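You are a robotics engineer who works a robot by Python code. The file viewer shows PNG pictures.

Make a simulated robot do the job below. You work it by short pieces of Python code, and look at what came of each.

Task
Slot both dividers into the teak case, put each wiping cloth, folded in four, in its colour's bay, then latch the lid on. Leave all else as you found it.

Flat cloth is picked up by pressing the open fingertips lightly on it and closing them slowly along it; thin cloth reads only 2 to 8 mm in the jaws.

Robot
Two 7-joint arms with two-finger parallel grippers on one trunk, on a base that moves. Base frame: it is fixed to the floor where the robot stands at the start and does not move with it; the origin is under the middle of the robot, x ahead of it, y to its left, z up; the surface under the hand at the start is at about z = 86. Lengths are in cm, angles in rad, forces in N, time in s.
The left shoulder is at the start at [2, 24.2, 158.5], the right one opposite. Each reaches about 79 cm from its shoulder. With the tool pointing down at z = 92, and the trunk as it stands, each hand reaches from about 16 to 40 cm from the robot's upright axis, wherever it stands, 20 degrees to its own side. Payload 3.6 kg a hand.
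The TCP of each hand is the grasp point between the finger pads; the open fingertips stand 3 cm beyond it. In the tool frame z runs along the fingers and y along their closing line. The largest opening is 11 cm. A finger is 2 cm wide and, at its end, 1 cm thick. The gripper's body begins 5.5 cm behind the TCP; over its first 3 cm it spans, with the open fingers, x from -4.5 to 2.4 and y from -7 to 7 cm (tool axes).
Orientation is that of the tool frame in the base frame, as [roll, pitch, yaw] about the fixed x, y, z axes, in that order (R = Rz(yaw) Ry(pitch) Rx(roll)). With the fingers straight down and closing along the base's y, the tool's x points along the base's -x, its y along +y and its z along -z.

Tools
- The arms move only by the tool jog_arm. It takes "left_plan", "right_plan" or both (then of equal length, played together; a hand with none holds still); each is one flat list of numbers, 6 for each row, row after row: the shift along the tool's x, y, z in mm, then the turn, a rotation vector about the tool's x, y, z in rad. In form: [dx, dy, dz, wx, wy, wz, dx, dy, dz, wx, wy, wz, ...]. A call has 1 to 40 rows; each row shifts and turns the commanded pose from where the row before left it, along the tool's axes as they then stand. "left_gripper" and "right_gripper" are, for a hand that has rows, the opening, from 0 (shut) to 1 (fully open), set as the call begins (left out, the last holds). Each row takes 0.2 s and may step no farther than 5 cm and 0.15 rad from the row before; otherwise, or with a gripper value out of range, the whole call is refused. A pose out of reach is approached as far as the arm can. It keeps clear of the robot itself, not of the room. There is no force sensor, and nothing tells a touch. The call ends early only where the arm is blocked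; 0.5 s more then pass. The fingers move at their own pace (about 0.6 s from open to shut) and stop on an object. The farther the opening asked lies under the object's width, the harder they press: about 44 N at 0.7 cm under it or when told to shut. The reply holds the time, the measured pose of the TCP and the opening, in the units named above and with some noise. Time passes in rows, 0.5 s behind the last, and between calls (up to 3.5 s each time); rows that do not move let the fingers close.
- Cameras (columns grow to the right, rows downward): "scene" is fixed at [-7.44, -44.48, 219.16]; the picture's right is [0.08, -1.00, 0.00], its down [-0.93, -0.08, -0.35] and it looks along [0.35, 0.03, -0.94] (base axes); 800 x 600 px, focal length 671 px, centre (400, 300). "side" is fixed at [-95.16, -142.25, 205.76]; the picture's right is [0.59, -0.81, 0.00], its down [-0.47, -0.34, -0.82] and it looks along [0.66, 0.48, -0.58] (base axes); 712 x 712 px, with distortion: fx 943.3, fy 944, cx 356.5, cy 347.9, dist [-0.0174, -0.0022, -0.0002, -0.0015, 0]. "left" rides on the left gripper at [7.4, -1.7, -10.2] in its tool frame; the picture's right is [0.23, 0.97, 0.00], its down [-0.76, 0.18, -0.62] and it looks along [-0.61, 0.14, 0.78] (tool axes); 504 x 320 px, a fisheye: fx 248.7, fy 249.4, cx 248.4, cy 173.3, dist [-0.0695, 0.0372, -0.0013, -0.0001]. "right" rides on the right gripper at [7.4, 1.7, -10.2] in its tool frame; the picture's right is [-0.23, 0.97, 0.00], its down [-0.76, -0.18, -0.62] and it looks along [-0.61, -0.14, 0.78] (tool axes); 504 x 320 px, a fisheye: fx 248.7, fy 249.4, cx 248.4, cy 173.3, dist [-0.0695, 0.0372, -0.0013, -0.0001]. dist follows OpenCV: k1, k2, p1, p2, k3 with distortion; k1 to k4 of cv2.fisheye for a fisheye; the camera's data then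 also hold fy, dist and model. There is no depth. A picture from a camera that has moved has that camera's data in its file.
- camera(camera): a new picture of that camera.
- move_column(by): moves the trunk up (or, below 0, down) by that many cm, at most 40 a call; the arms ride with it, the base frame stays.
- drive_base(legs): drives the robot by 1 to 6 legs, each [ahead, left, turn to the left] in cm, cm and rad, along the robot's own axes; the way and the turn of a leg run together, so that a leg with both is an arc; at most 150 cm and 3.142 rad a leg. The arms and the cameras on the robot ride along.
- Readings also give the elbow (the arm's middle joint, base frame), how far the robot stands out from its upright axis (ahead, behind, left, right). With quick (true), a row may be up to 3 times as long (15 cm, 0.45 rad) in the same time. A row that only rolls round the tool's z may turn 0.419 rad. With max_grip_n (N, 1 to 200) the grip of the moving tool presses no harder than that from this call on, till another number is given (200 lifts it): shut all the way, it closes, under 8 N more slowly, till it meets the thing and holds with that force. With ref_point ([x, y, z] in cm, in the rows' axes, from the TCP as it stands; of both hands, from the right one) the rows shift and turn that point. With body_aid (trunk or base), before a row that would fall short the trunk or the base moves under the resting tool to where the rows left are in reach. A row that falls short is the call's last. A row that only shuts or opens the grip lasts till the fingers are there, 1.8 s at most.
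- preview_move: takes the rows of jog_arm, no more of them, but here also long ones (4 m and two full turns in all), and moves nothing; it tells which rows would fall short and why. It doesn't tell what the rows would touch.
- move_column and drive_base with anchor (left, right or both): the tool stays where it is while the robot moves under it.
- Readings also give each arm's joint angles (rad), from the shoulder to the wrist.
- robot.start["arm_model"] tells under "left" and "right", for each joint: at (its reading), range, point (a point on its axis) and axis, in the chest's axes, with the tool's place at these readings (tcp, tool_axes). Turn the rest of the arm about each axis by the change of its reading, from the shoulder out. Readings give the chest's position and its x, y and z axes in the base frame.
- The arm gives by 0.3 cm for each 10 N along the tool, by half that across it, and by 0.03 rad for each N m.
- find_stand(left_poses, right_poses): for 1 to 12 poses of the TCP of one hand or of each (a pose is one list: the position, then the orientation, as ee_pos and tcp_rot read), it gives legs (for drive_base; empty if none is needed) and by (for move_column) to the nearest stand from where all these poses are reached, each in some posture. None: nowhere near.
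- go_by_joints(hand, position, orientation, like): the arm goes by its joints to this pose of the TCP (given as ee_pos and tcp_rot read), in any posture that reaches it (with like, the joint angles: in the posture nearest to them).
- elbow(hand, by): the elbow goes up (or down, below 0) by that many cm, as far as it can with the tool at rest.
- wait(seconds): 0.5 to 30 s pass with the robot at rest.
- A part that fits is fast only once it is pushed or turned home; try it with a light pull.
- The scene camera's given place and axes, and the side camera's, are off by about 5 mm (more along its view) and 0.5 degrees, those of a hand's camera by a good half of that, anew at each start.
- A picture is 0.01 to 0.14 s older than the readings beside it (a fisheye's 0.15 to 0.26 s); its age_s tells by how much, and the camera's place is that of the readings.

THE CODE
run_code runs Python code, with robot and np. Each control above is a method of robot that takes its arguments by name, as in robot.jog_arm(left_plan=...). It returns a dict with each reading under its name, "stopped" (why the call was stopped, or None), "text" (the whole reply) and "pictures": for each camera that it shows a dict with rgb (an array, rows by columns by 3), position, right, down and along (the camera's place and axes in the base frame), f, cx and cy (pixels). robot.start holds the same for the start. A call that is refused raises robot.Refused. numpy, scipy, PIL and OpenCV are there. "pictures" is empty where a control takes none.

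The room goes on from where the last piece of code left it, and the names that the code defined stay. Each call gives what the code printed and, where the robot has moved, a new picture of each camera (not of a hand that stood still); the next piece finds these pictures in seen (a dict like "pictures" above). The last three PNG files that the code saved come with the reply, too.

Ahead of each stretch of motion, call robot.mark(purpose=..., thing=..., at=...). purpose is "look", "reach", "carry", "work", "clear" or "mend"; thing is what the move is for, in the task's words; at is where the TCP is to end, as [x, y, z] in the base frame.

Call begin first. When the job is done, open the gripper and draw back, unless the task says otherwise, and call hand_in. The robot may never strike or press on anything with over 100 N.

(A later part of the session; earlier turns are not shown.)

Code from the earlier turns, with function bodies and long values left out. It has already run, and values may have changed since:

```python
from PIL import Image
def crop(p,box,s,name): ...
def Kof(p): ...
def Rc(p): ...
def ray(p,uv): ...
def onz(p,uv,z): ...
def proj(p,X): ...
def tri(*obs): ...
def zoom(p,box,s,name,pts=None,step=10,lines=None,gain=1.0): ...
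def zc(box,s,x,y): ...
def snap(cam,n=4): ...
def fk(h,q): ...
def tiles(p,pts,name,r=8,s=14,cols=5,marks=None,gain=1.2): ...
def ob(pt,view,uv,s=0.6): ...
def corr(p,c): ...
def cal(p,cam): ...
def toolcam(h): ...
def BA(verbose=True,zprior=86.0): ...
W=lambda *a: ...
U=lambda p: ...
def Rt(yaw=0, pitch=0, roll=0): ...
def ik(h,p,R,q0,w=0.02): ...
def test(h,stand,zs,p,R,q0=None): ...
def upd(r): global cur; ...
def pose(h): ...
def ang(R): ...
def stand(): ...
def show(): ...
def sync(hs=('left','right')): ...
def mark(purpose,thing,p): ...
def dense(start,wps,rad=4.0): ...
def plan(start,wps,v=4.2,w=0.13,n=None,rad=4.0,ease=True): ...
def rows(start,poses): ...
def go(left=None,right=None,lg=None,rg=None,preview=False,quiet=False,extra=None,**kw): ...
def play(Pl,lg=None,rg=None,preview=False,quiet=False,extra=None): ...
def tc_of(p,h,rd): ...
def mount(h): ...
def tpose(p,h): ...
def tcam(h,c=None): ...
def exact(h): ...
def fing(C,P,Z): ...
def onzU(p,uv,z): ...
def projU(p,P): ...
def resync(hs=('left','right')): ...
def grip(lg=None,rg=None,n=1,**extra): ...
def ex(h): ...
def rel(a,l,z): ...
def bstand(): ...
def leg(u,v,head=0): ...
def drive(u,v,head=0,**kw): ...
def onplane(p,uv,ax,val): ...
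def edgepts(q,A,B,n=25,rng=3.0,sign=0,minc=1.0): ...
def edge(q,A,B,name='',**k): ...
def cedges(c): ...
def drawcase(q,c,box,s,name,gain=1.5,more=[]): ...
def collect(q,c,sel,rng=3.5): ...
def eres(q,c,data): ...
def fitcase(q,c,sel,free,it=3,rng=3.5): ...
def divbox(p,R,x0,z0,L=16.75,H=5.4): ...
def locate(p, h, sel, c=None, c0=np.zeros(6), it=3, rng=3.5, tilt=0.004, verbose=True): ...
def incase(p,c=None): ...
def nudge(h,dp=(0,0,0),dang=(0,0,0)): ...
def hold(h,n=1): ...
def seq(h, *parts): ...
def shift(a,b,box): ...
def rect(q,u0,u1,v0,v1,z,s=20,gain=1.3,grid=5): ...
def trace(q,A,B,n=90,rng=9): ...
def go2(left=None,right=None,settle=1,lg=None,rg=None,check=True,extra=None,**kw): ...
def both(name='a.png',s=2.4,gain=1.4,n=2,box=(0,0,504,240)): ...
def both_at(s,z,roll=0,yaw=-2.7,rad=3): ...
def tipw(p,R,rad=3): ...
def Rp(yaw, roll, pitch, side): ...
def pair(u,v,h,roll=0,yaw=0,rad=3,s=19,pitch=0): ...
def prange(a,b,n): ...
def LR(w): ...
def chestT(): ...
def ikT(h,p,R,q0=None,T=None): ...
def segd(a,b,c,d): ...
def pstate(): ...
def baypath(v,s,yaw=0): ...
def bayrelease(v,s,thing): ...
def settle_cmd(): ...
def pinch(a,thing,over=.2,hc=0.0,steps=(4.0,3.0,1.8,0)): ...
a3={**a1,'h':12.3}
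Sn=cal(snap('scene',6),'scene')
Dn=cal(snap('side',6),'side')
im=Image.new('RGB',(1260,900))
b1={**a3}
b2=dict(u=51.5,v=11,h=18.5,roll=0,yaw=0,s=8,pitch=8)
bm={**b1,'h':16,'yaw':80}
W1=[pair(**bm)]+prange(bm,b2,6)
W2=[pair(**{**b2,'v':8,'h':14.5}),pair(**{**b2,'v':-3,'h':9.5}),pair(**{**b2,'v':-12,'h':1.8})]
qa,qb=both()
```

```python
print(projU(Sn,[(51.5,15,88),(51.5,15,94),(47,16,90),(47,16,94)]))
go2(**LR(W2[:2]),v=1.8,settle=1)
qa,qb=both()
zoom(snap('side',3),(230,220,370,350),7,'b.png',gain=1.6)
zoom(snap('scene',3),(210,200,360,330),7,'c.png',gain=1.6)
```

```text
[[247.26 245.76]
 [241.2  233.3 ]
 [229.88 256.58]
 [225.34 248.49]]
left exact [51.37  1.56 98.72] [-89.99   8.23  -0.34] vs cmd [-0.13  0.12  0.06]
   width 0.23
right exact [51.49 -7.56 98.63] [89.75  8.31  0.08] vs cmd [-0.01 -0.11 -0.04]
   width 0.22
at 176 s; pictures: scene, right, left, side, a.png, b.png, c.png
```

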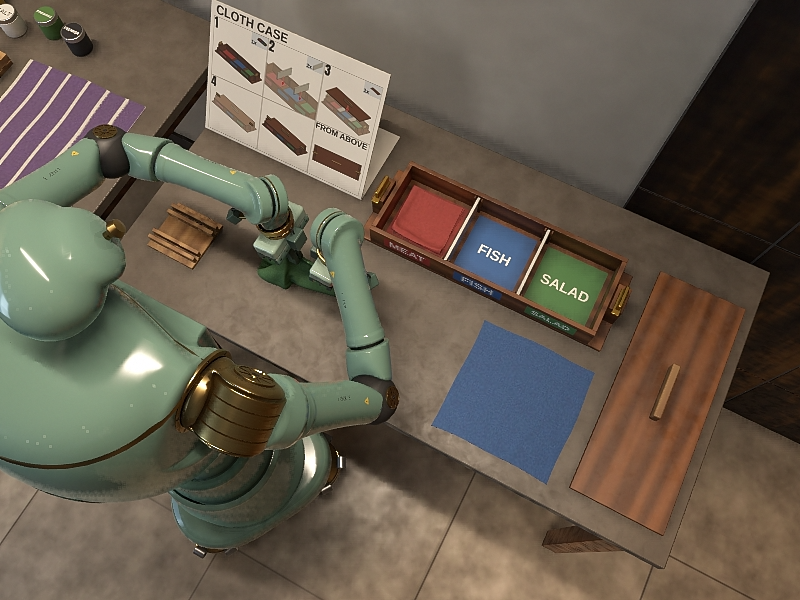

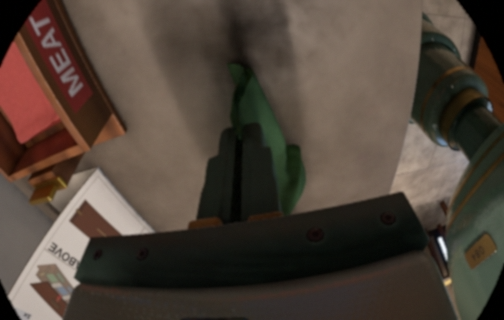

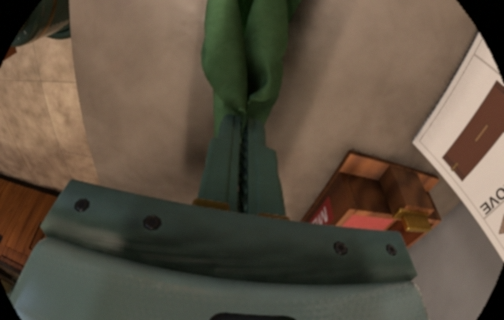

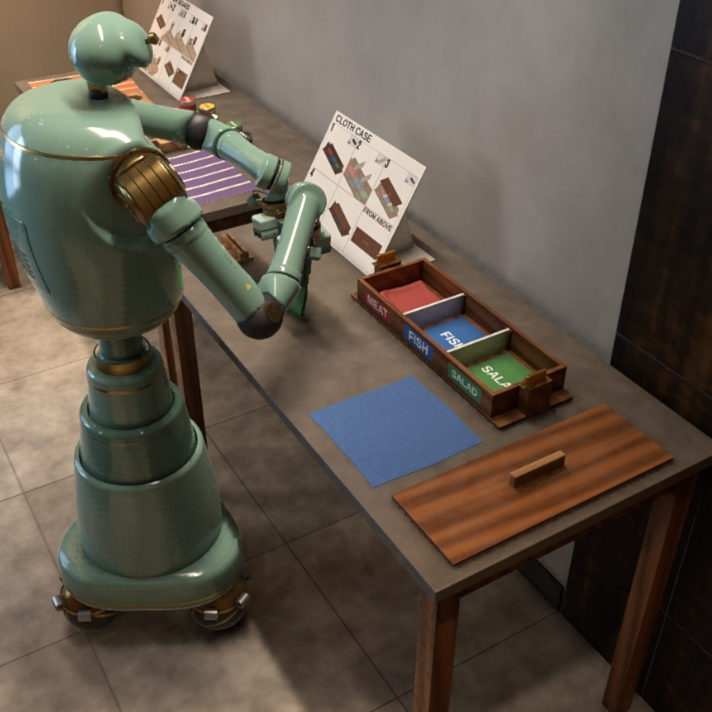

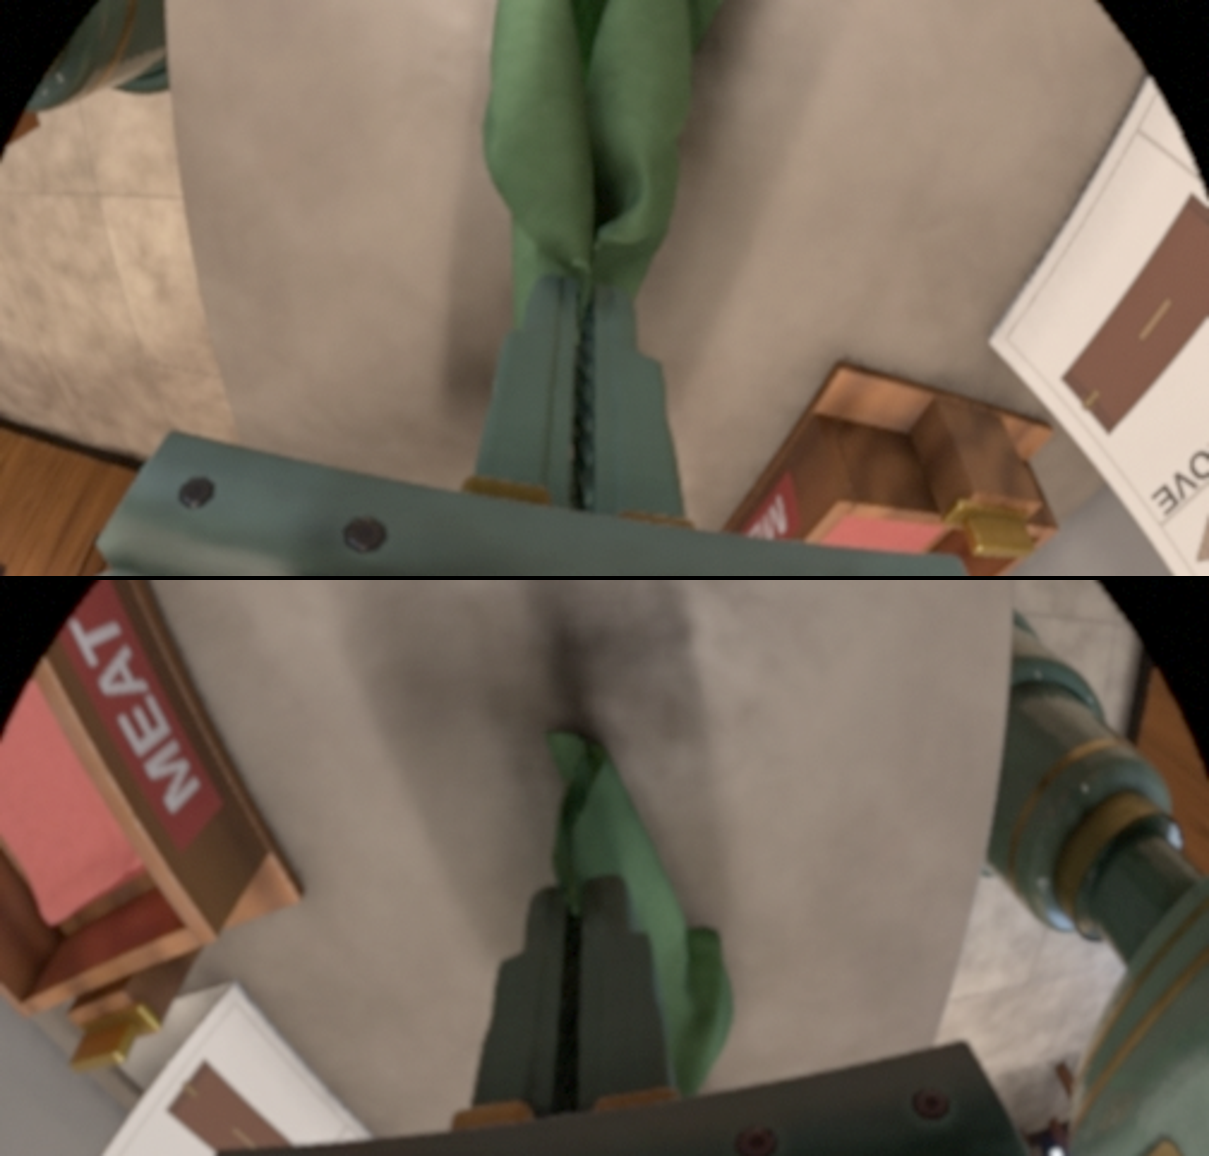

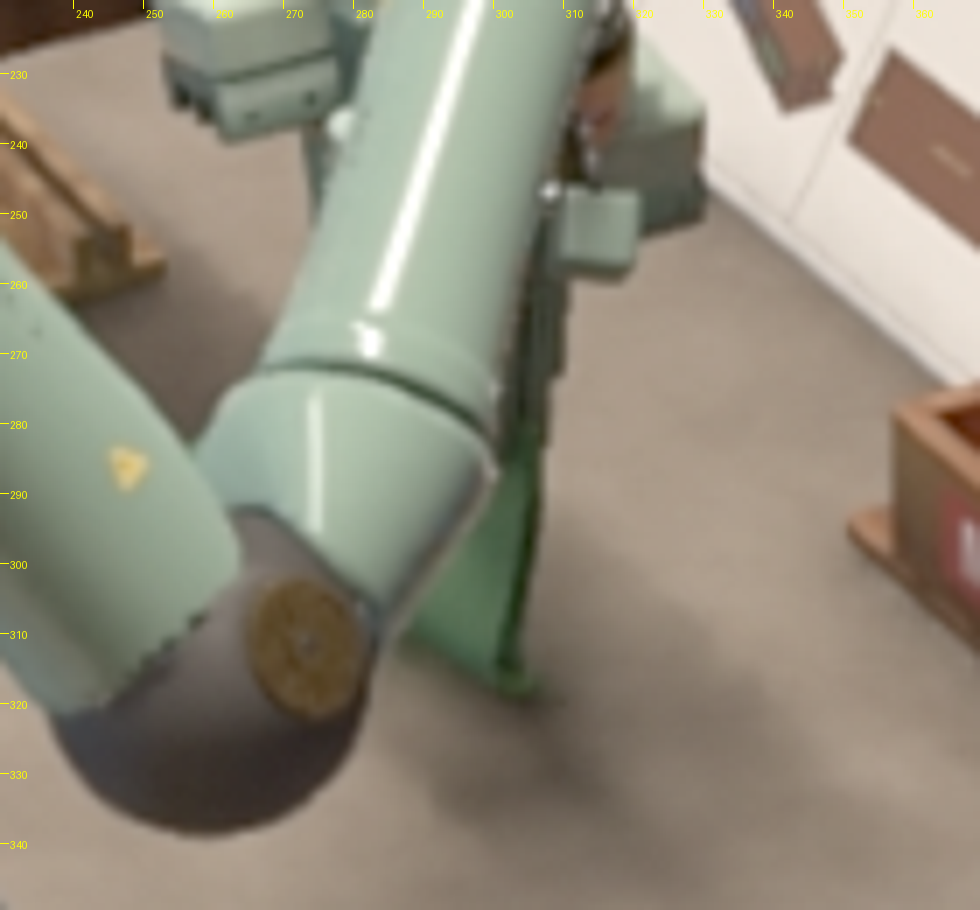

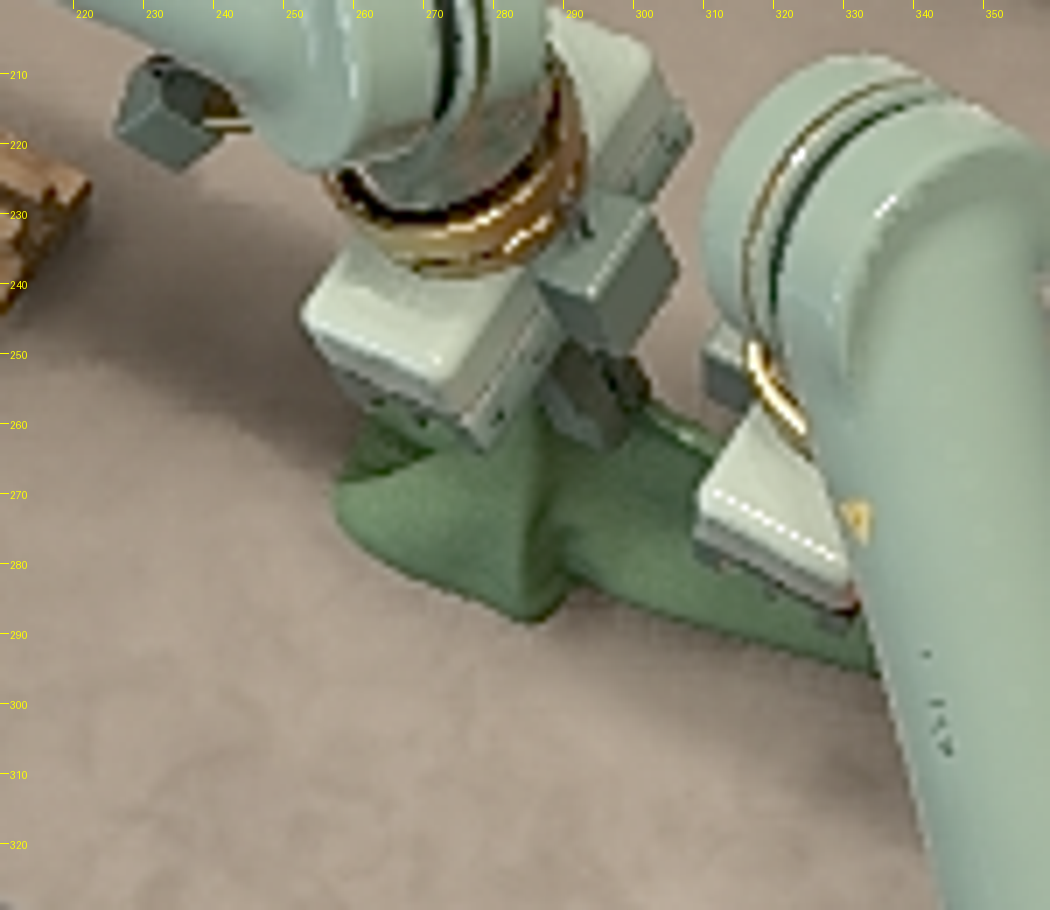

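```python
W3=[pair(**{**b2,'v':-8,'h':6}),pair(**{**b2,'v':-14,'h':1.6})]
go2(**LR(W3),v=1.6,settle=0)
play({h:hold(h) for h in('left','right')},lg=2.5,rg=2.5,quiet=True)
l,r_=pair(51.5,-14,6,s=9,pitch=6)
go2(left=[l,((50,0,101),Rt(-90)),((48,10,103),Rt(-90))],right=[r_,((50,-21,101),Rt(90)),((50,-23,103),Rt(90))],v=3,settle=2,lg=3,rg=3)
qa,qb=both()
Sn=cal(snap('scene',5),'scene'); rect(Sn,36,68,-25,15,86.3,s=30,gain=1.6).save('b.png')
zoom(snap('side',3),(240,240,380,370),7,'c.png',gain=1.6)
```

```text
left exact [51.42 -9.44 91.01] [-89.93   8.06  -0.28] vs cmd [-0.08  0.11  0.24]
   width 0.23
right exact [ 51.31 -18.62  90.77] [89.86  8.3   0.15] vs cmd [-0.19 -0.17 -0.  ]
   width 0.22
left exact [ 47.83   9.94 103.09] [-89.85   0.29  -0.17] vs cmd [-0.17 -0.06  0.09]
   width 3.02
right exact [ 49.89 -22.96 103.1 ] [89.79  0.1  -0.15] vs cmd [-0.11  0.04  0.1 ]
   width 3.03
at 182 s; pictures: scene, right, left, side, a.png, b.png, c.png
```

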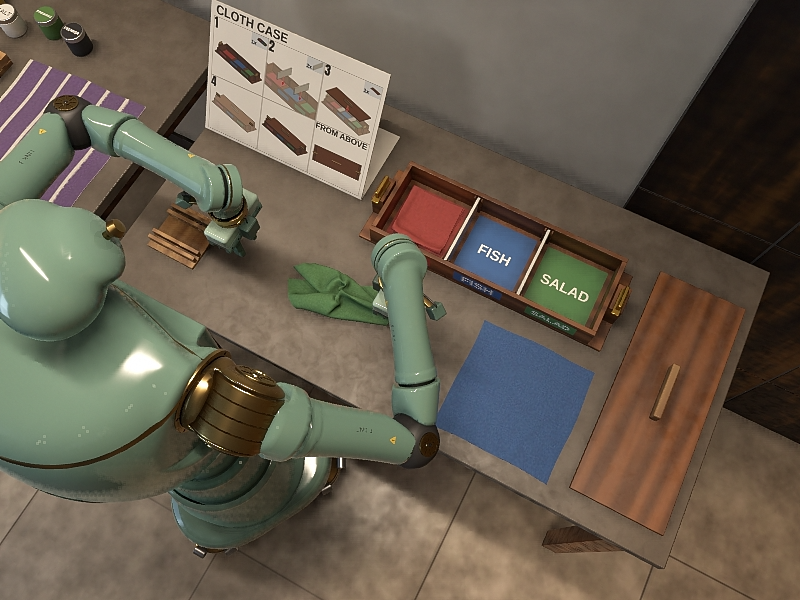

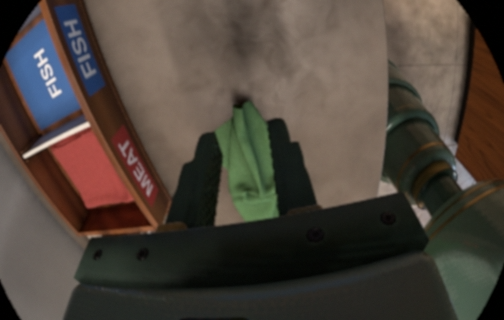

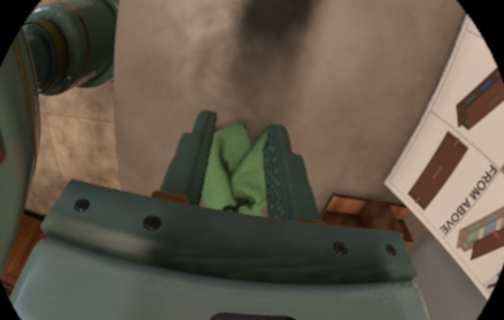

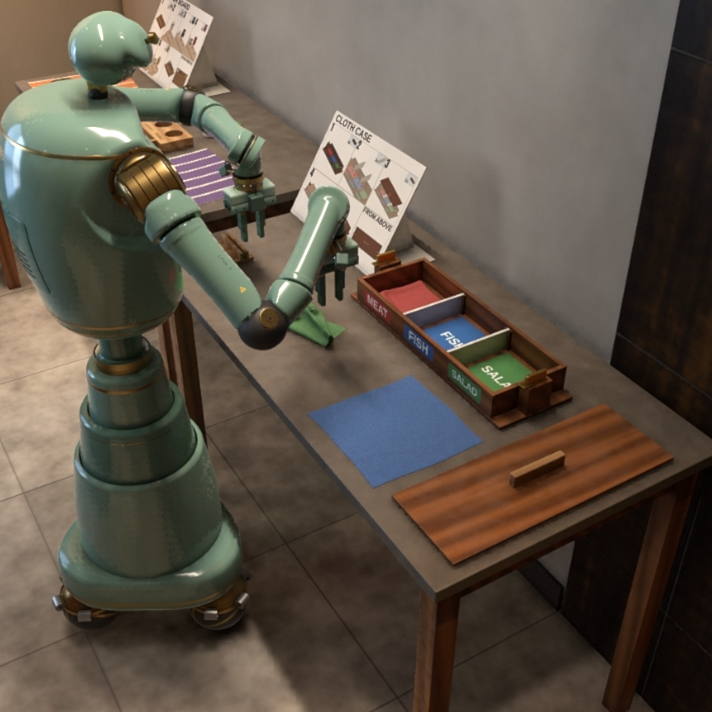

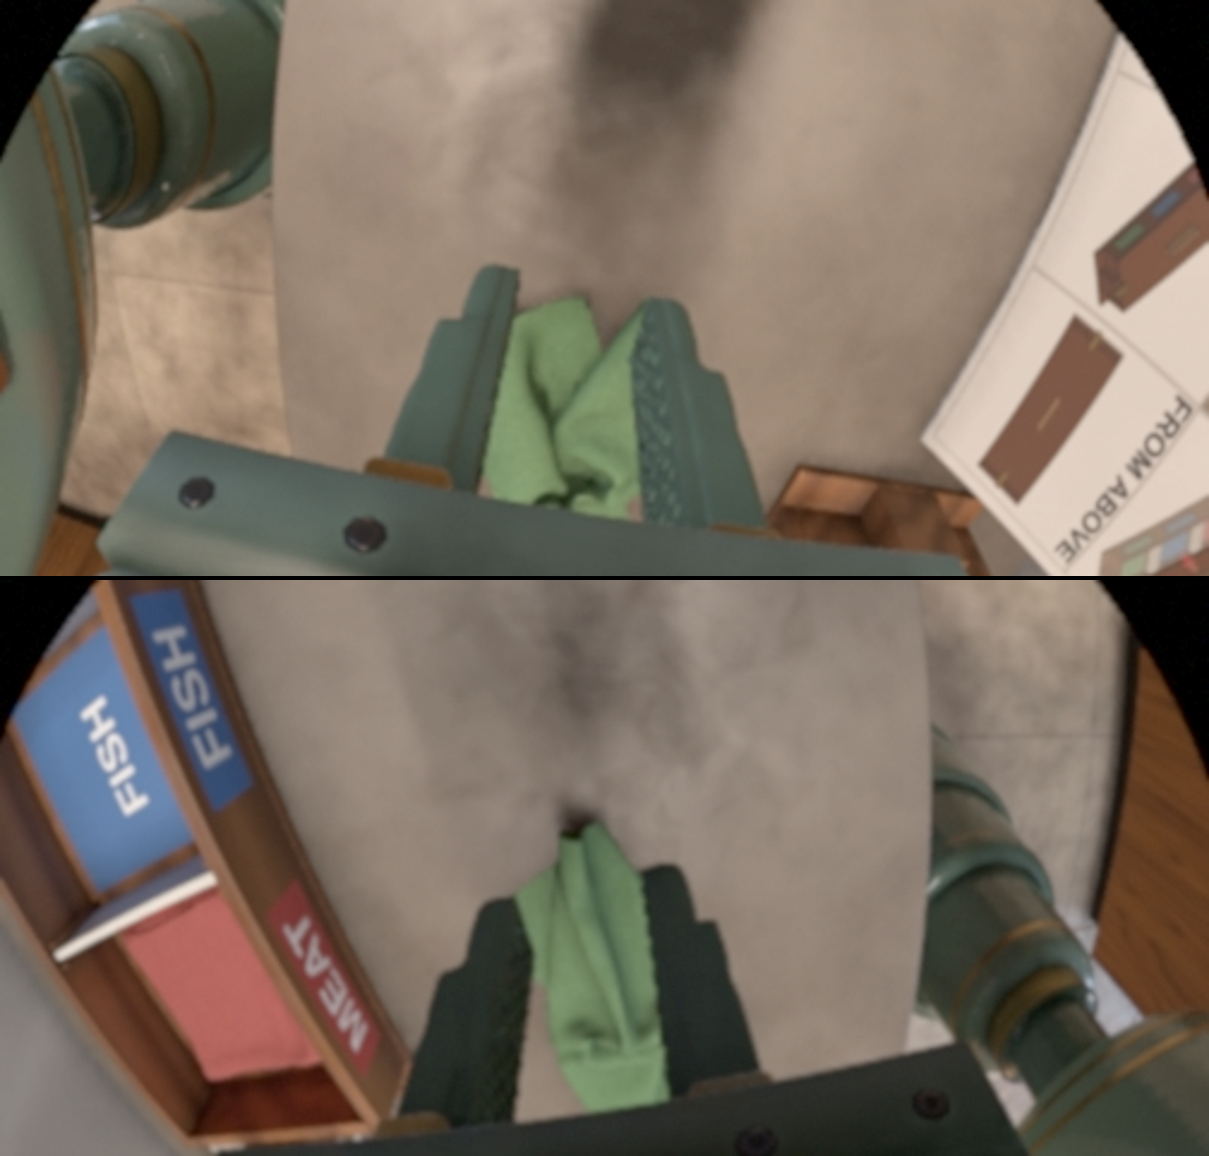

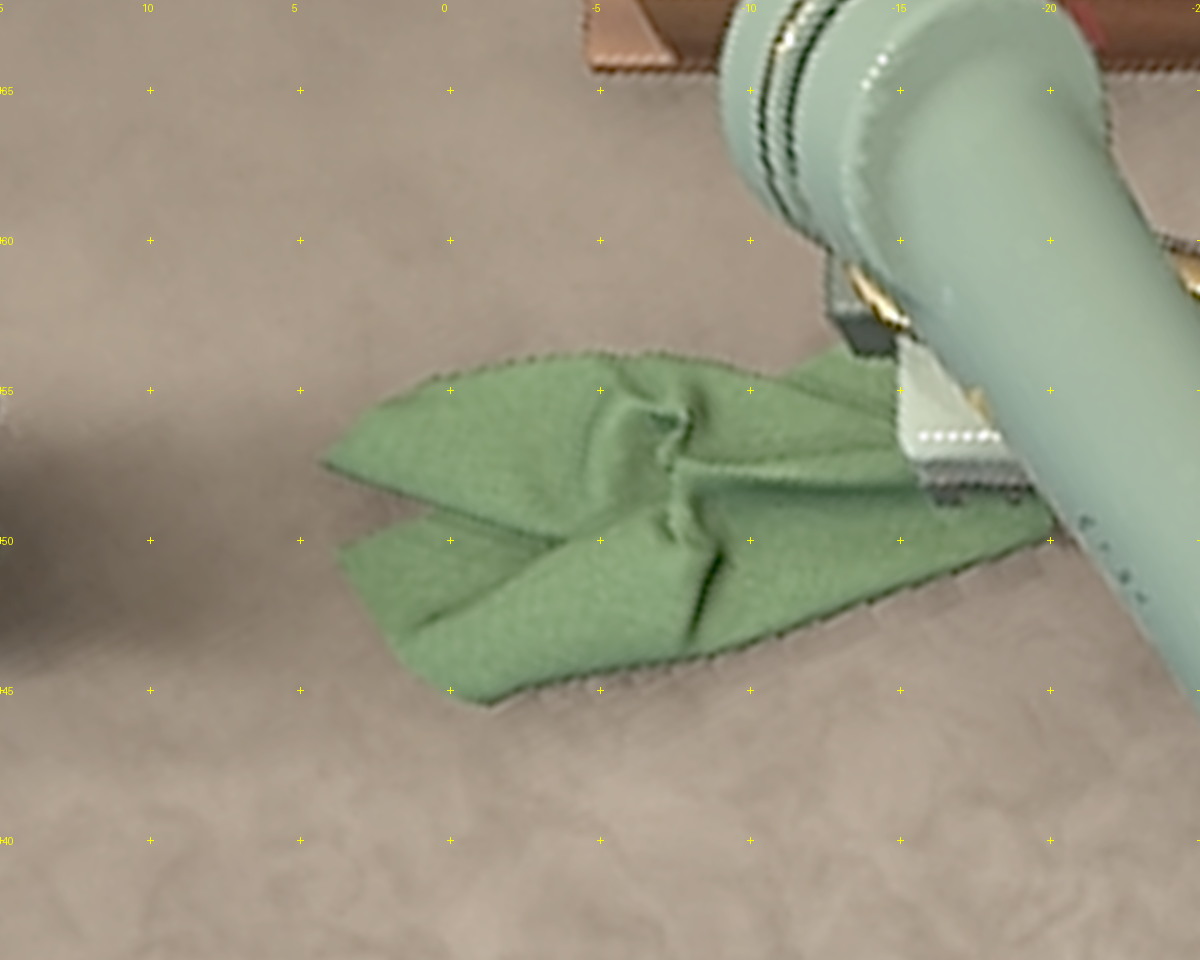

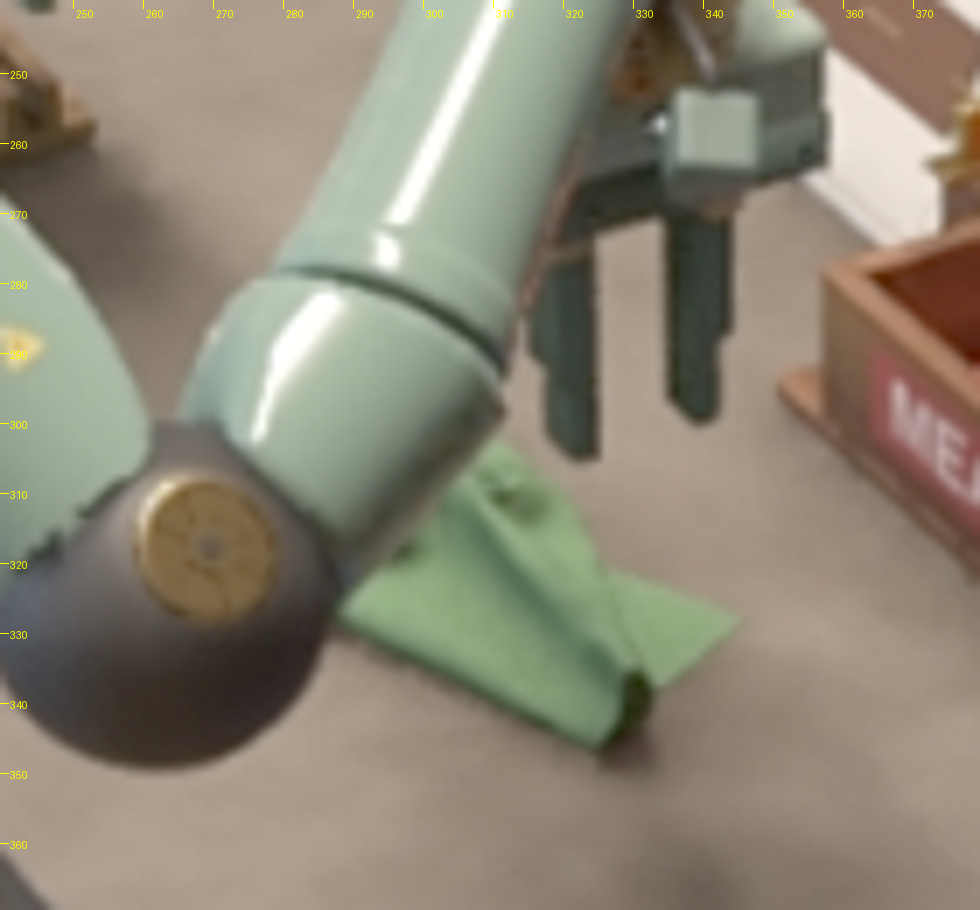

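```python
show()
```

```text
left [ 47.9   10.03 102.96] [-89.92   0.23  -0.15] w 3.02 q [ 1.37  0.31 -1.58  1.94  1.92 -1.91  0.67] elb [ 46.54  38.88 122.65]
right [ 49.94 -22.99 103.11] [89.83  0.17 -0.15] w 3.03 q [ 0.41  0.77 -0.28  2.12  2.79  2.88  0.92] elb [ 27.56 -37.06 109.59]
chest [ 15.18   8.28 130.75] head 0.18 t 181.8
at 182 s; pictures: none, as the robot has not moved
```

```python
sc=cal(snap('scene',6),'scene'); sd=cal(snap('side',6),'side')
A=rect(sc,35,70,-30,15,86.0,s=22,gain=1.6); A.save('s.png')
B=rect(sd,35,70,-30,15,86.0,s=22,gain=1.6); B.save('t.png')
qa,qb=both('a.png',box=(0,0,504,320),s=2)
```

```text
at 182 s; pictures: s.png, t.png, a.png
```

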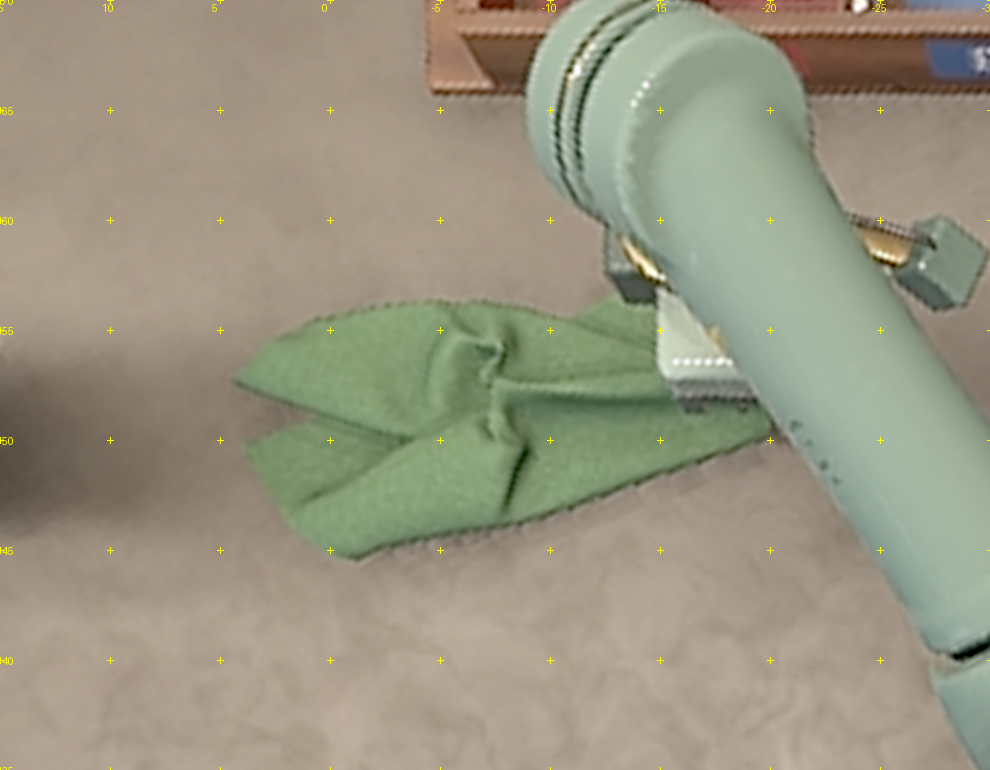

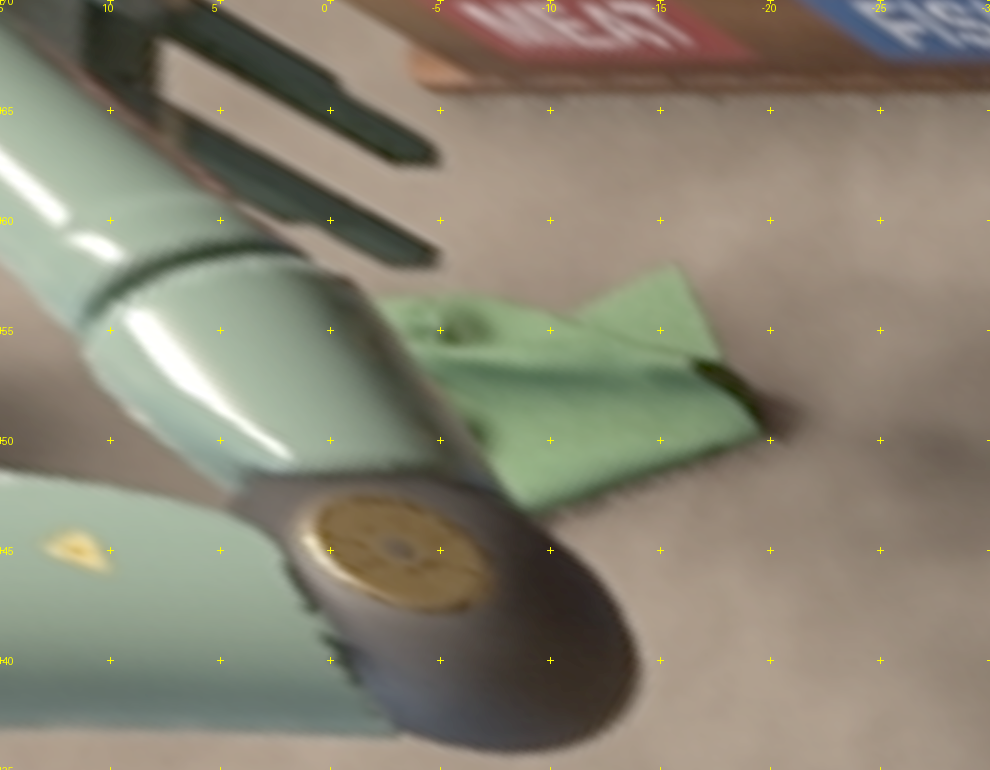

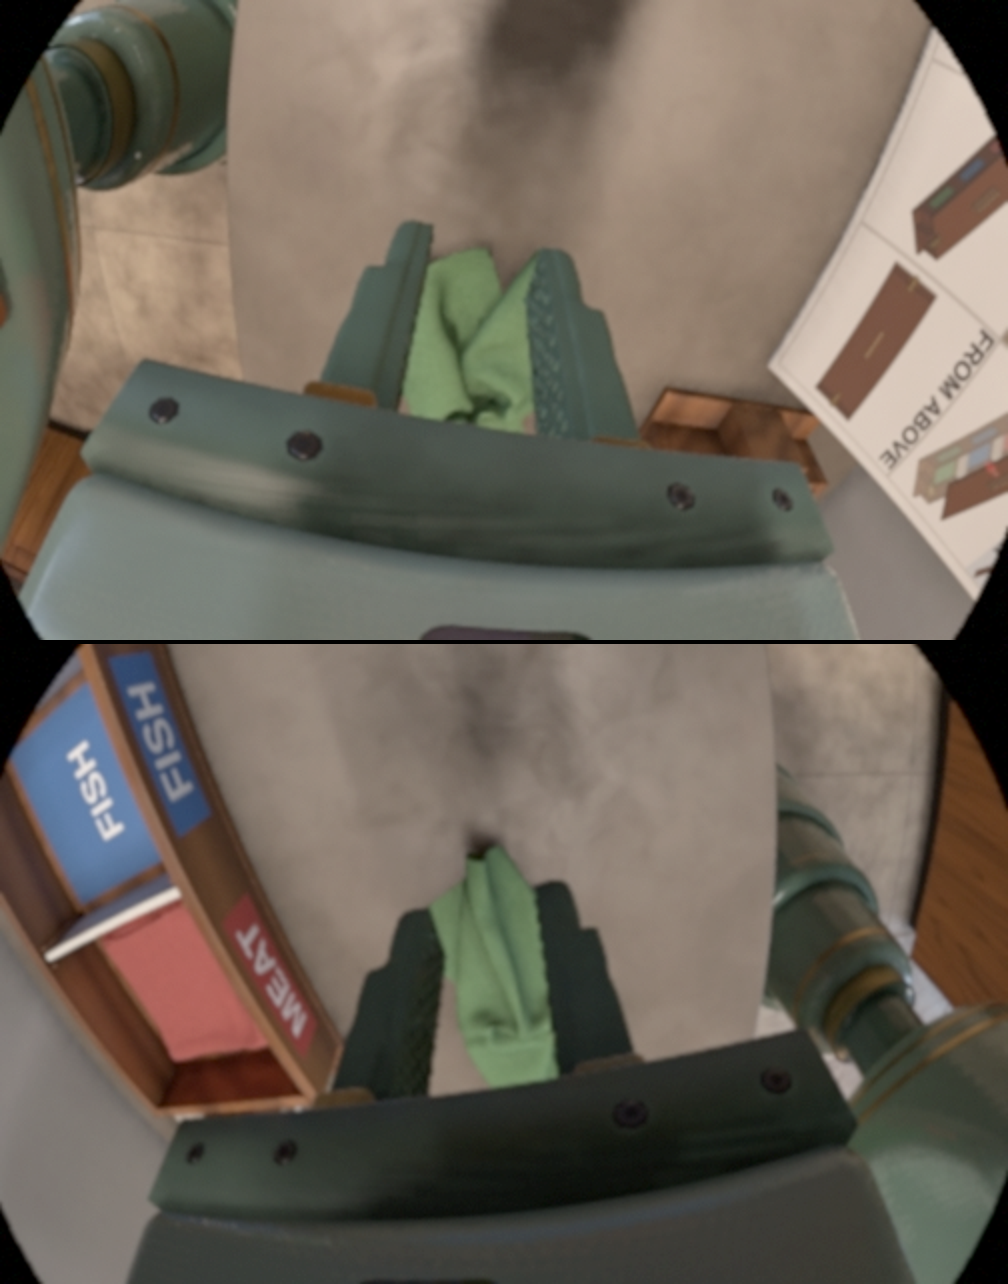

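```python
qa=cal(snap('left',6),'left'); qb=cal(snap('right',6),'right')
zoom(qa,(190,105,290,225),8,'a.png',step=10,gain=1.3)
zoom(qb,(195,85,295,230),7,'b.png',step=10,gain=1.5)
c=projU(sc,[[51,-5,86]])[0]; print(c)
bx=(int(c[0])-60,int(c[1])-40,int(c[0])+60,int(c[1])+40)
zoom(sc,bx,10,'s.png',step=10,gain=1.2)
```

```text
[326.6  291.06]
at 182 s; pictures: a.png, b.png, s.png
```

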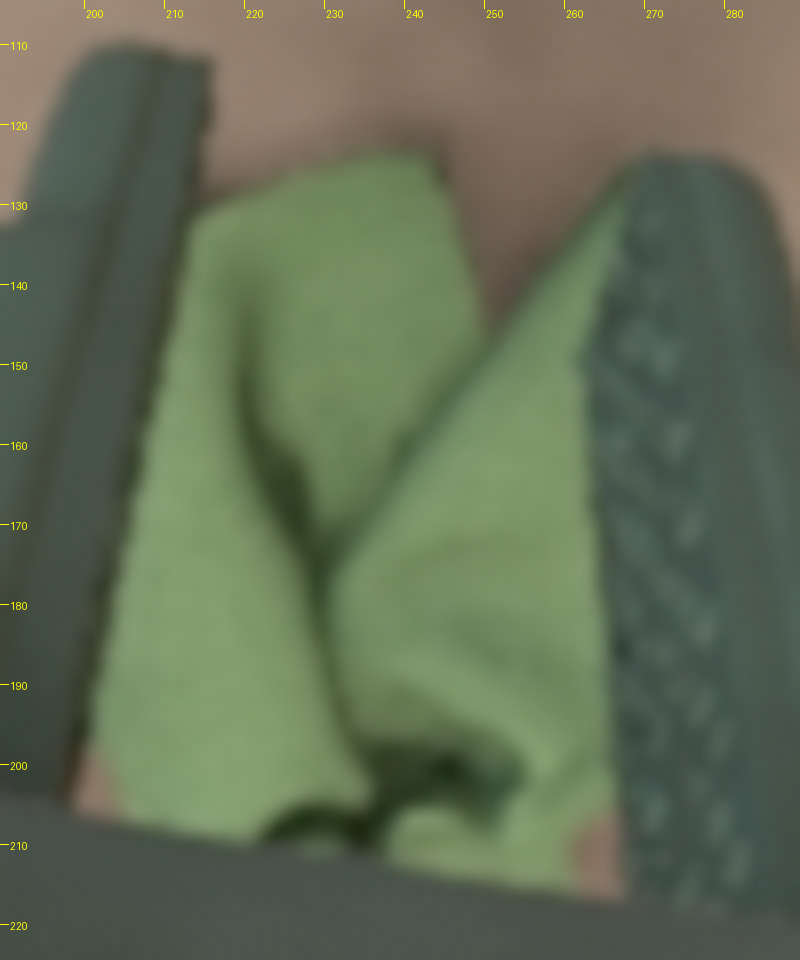

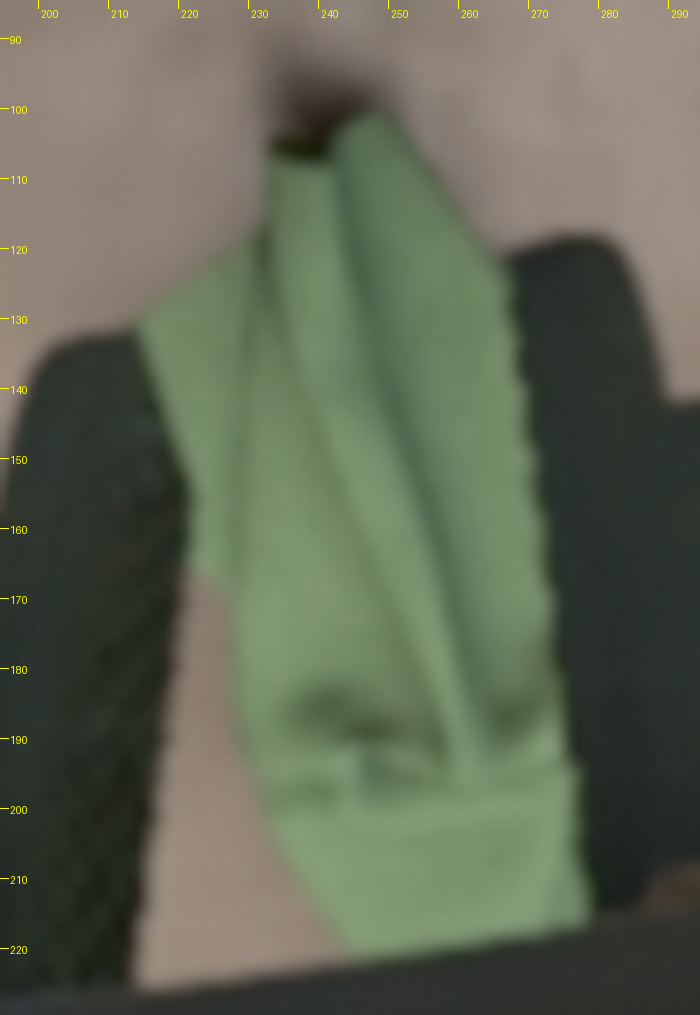

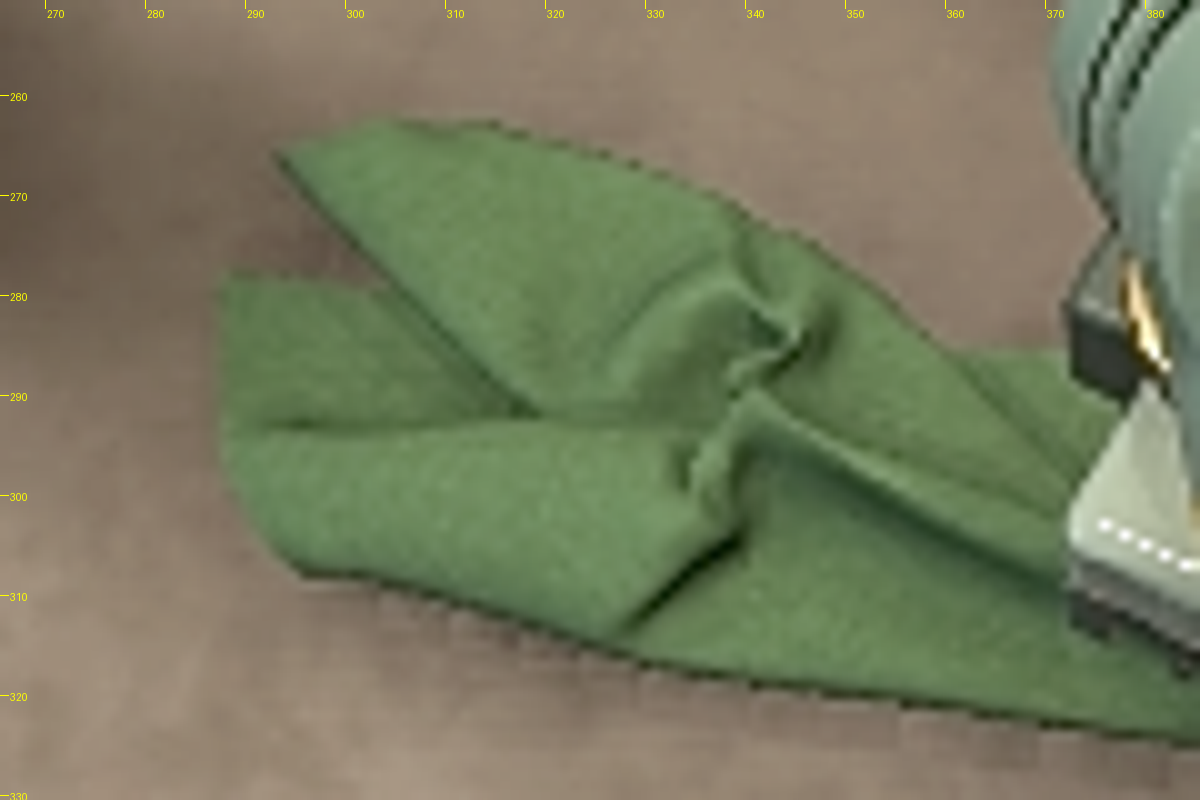

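```python
print('A scene',onzU(sc,(287.3,278),85.9),'A left',onzU(qa,(243.3,122.8),85.9))
print('C scene',onzU(sc,(292.5,265.5),86.0),'C left',onzU(qa,(269,123),86.0))
print('B side',onzU(sd,(345.5,328),85.9),'B right',onzU(qb,(213.5,131),85.9))
print('notch',onzU(sc,(303.5,279.5),85.9),onzU(qa,(250,149),85.9))
print('CD',[onzU(sc,p,86.0) for p in [(304,262.3),(315,262.7),(326,266),(338,271)]])
for h in('left','right'):
    print(h,[np.round(j['range'],2) for j in robot.start['arm_model'][h]['joints']] if 'joints' in robot.start['arm_model'][h] else robot.start['arm_model'][h].keys())
print(go(left=[tipw((53.3,0.9,92),Rt(-150)),tipw((53.3,0.9,86.7),Rt(-170),0)],preview=True))
```

```text
A scene [49.68  4.09 85.9 ] A left [49.37  3.27 85.9 ]
C scene [52.71  4.6  86.  ] C left [52.4   4.03 86.  ]
B side [ 58.02 -15.58  85.9 ] B right [ 55.41 -16.81  85.9 ]
notch [51.02  0.81 85.9 ] [51.07 -0.27 85.9 ]
CD [array([54.55,  2.77, 86.  ]), array([55.59,  0.6 , 86.  ]), array([56.03, -1.92, 86.  ]), array([56.23, -4.83, 86.  ])]
left dict_keys(['at', 'range', 'point', 'axis', 'slides', 'tcp', 'tool_axes'])
right dict_keys(['at', 'range', 'point', 'axis', 'slides', 'tcp', 'tool_axes'])
12 rows: every row is in reach
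{'stopped': None, 'text': 'every row is in reach', 'every row is in reach': '', 'pictures': {}}
at 182 s; pictures: scene, side
```

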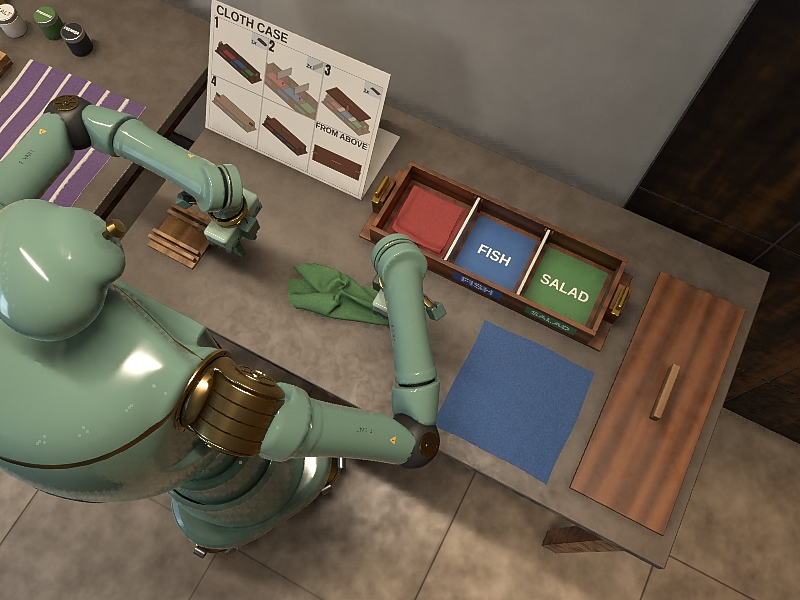

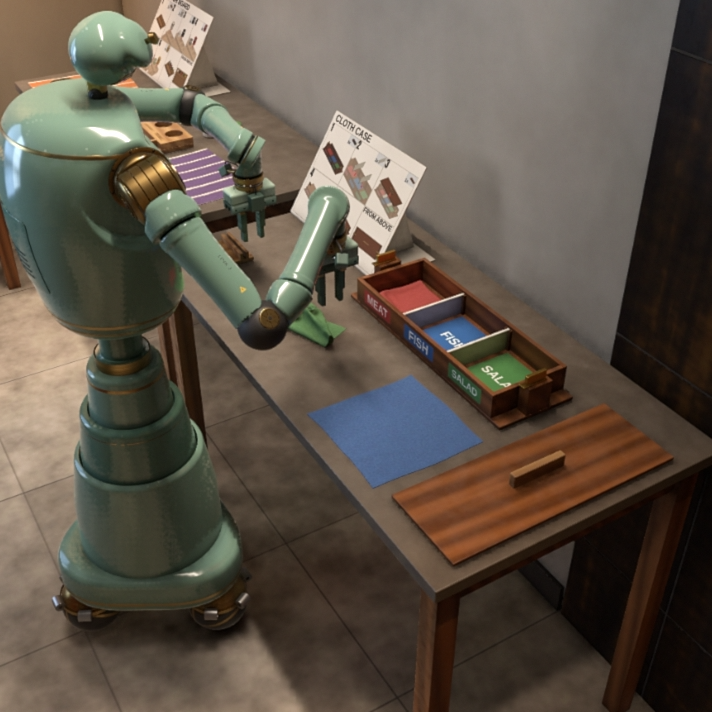

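```python
for nm,o in dict(A=((sc,(287.3,278)),(qa,(243.3,122.8))),C=((sc,(292.5,265.5)),(qa,(269,123))),V=((sc,(319,292)),(qa,(229.5,174))),bunch=((sc,(345.5,284.5)),(qb,(246,190)))).items():
    P,e=tri(*o); print(nm,U(P),np.round(e,1).tolist())
ims=[rect(q,42,60,-10,8,86.3,s=34,gain=1.4,grid=2) for q in (sc,qa)]
im=Image.new('RGB',(ims[0].width*2+4,ims[0].height)); im.paste(ims[0],(0,0)); im.paste(ims[1],(ims[0].width+4,0)); im.save('a.png')
ims=[rect(q,44,62,-24,-4,86.3,s=30,gain=1.5,grid=2) for q in (sd,qb)]
im=Image.new('RGB',(ims[0].width*2+4,ims[0].height)); im.paste(ims[0],(0,0)); im.paste(ims[1],(ims[0].width+4,0)); im.save('b.png')
print(robot.start['arm_model']['left']['range'],robot.start['arm_model']['right']['range'])
```

```text
A [49.33  3.75 86.88] [[-0.2, 0.2], [0.5, 0.2]]
C [52.37  4.34 86.71] [[-0.3, 0.5], [0.9, 0.4]]
V [49.4  -4.01 87.22] [[-0.8, 1.1], [1.9, 0.9]]
bunch [53.29 -8.55 88.55] [[-0.2, 0.5], [-0.8, 0.5]]
[[-1.15192, 2.96706], [-0.40143, 2.56563], [-2.56563, 2.56563], [0.03491, 2.51327], [-2.86234, 2.86234], [-2.86234, 2.86234], [-3.00197, 3.00197]] [[-1.15192, 2.96706], [-0.40143, 2.56563], [-2.56563, 2.56563], [0.03491, 2.51327], [-2.86234, 2.86234], [-2.86234, 2.86234], [-3.00197, 3.00197]]
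at 182 s; pictures: a.png, b.png
```

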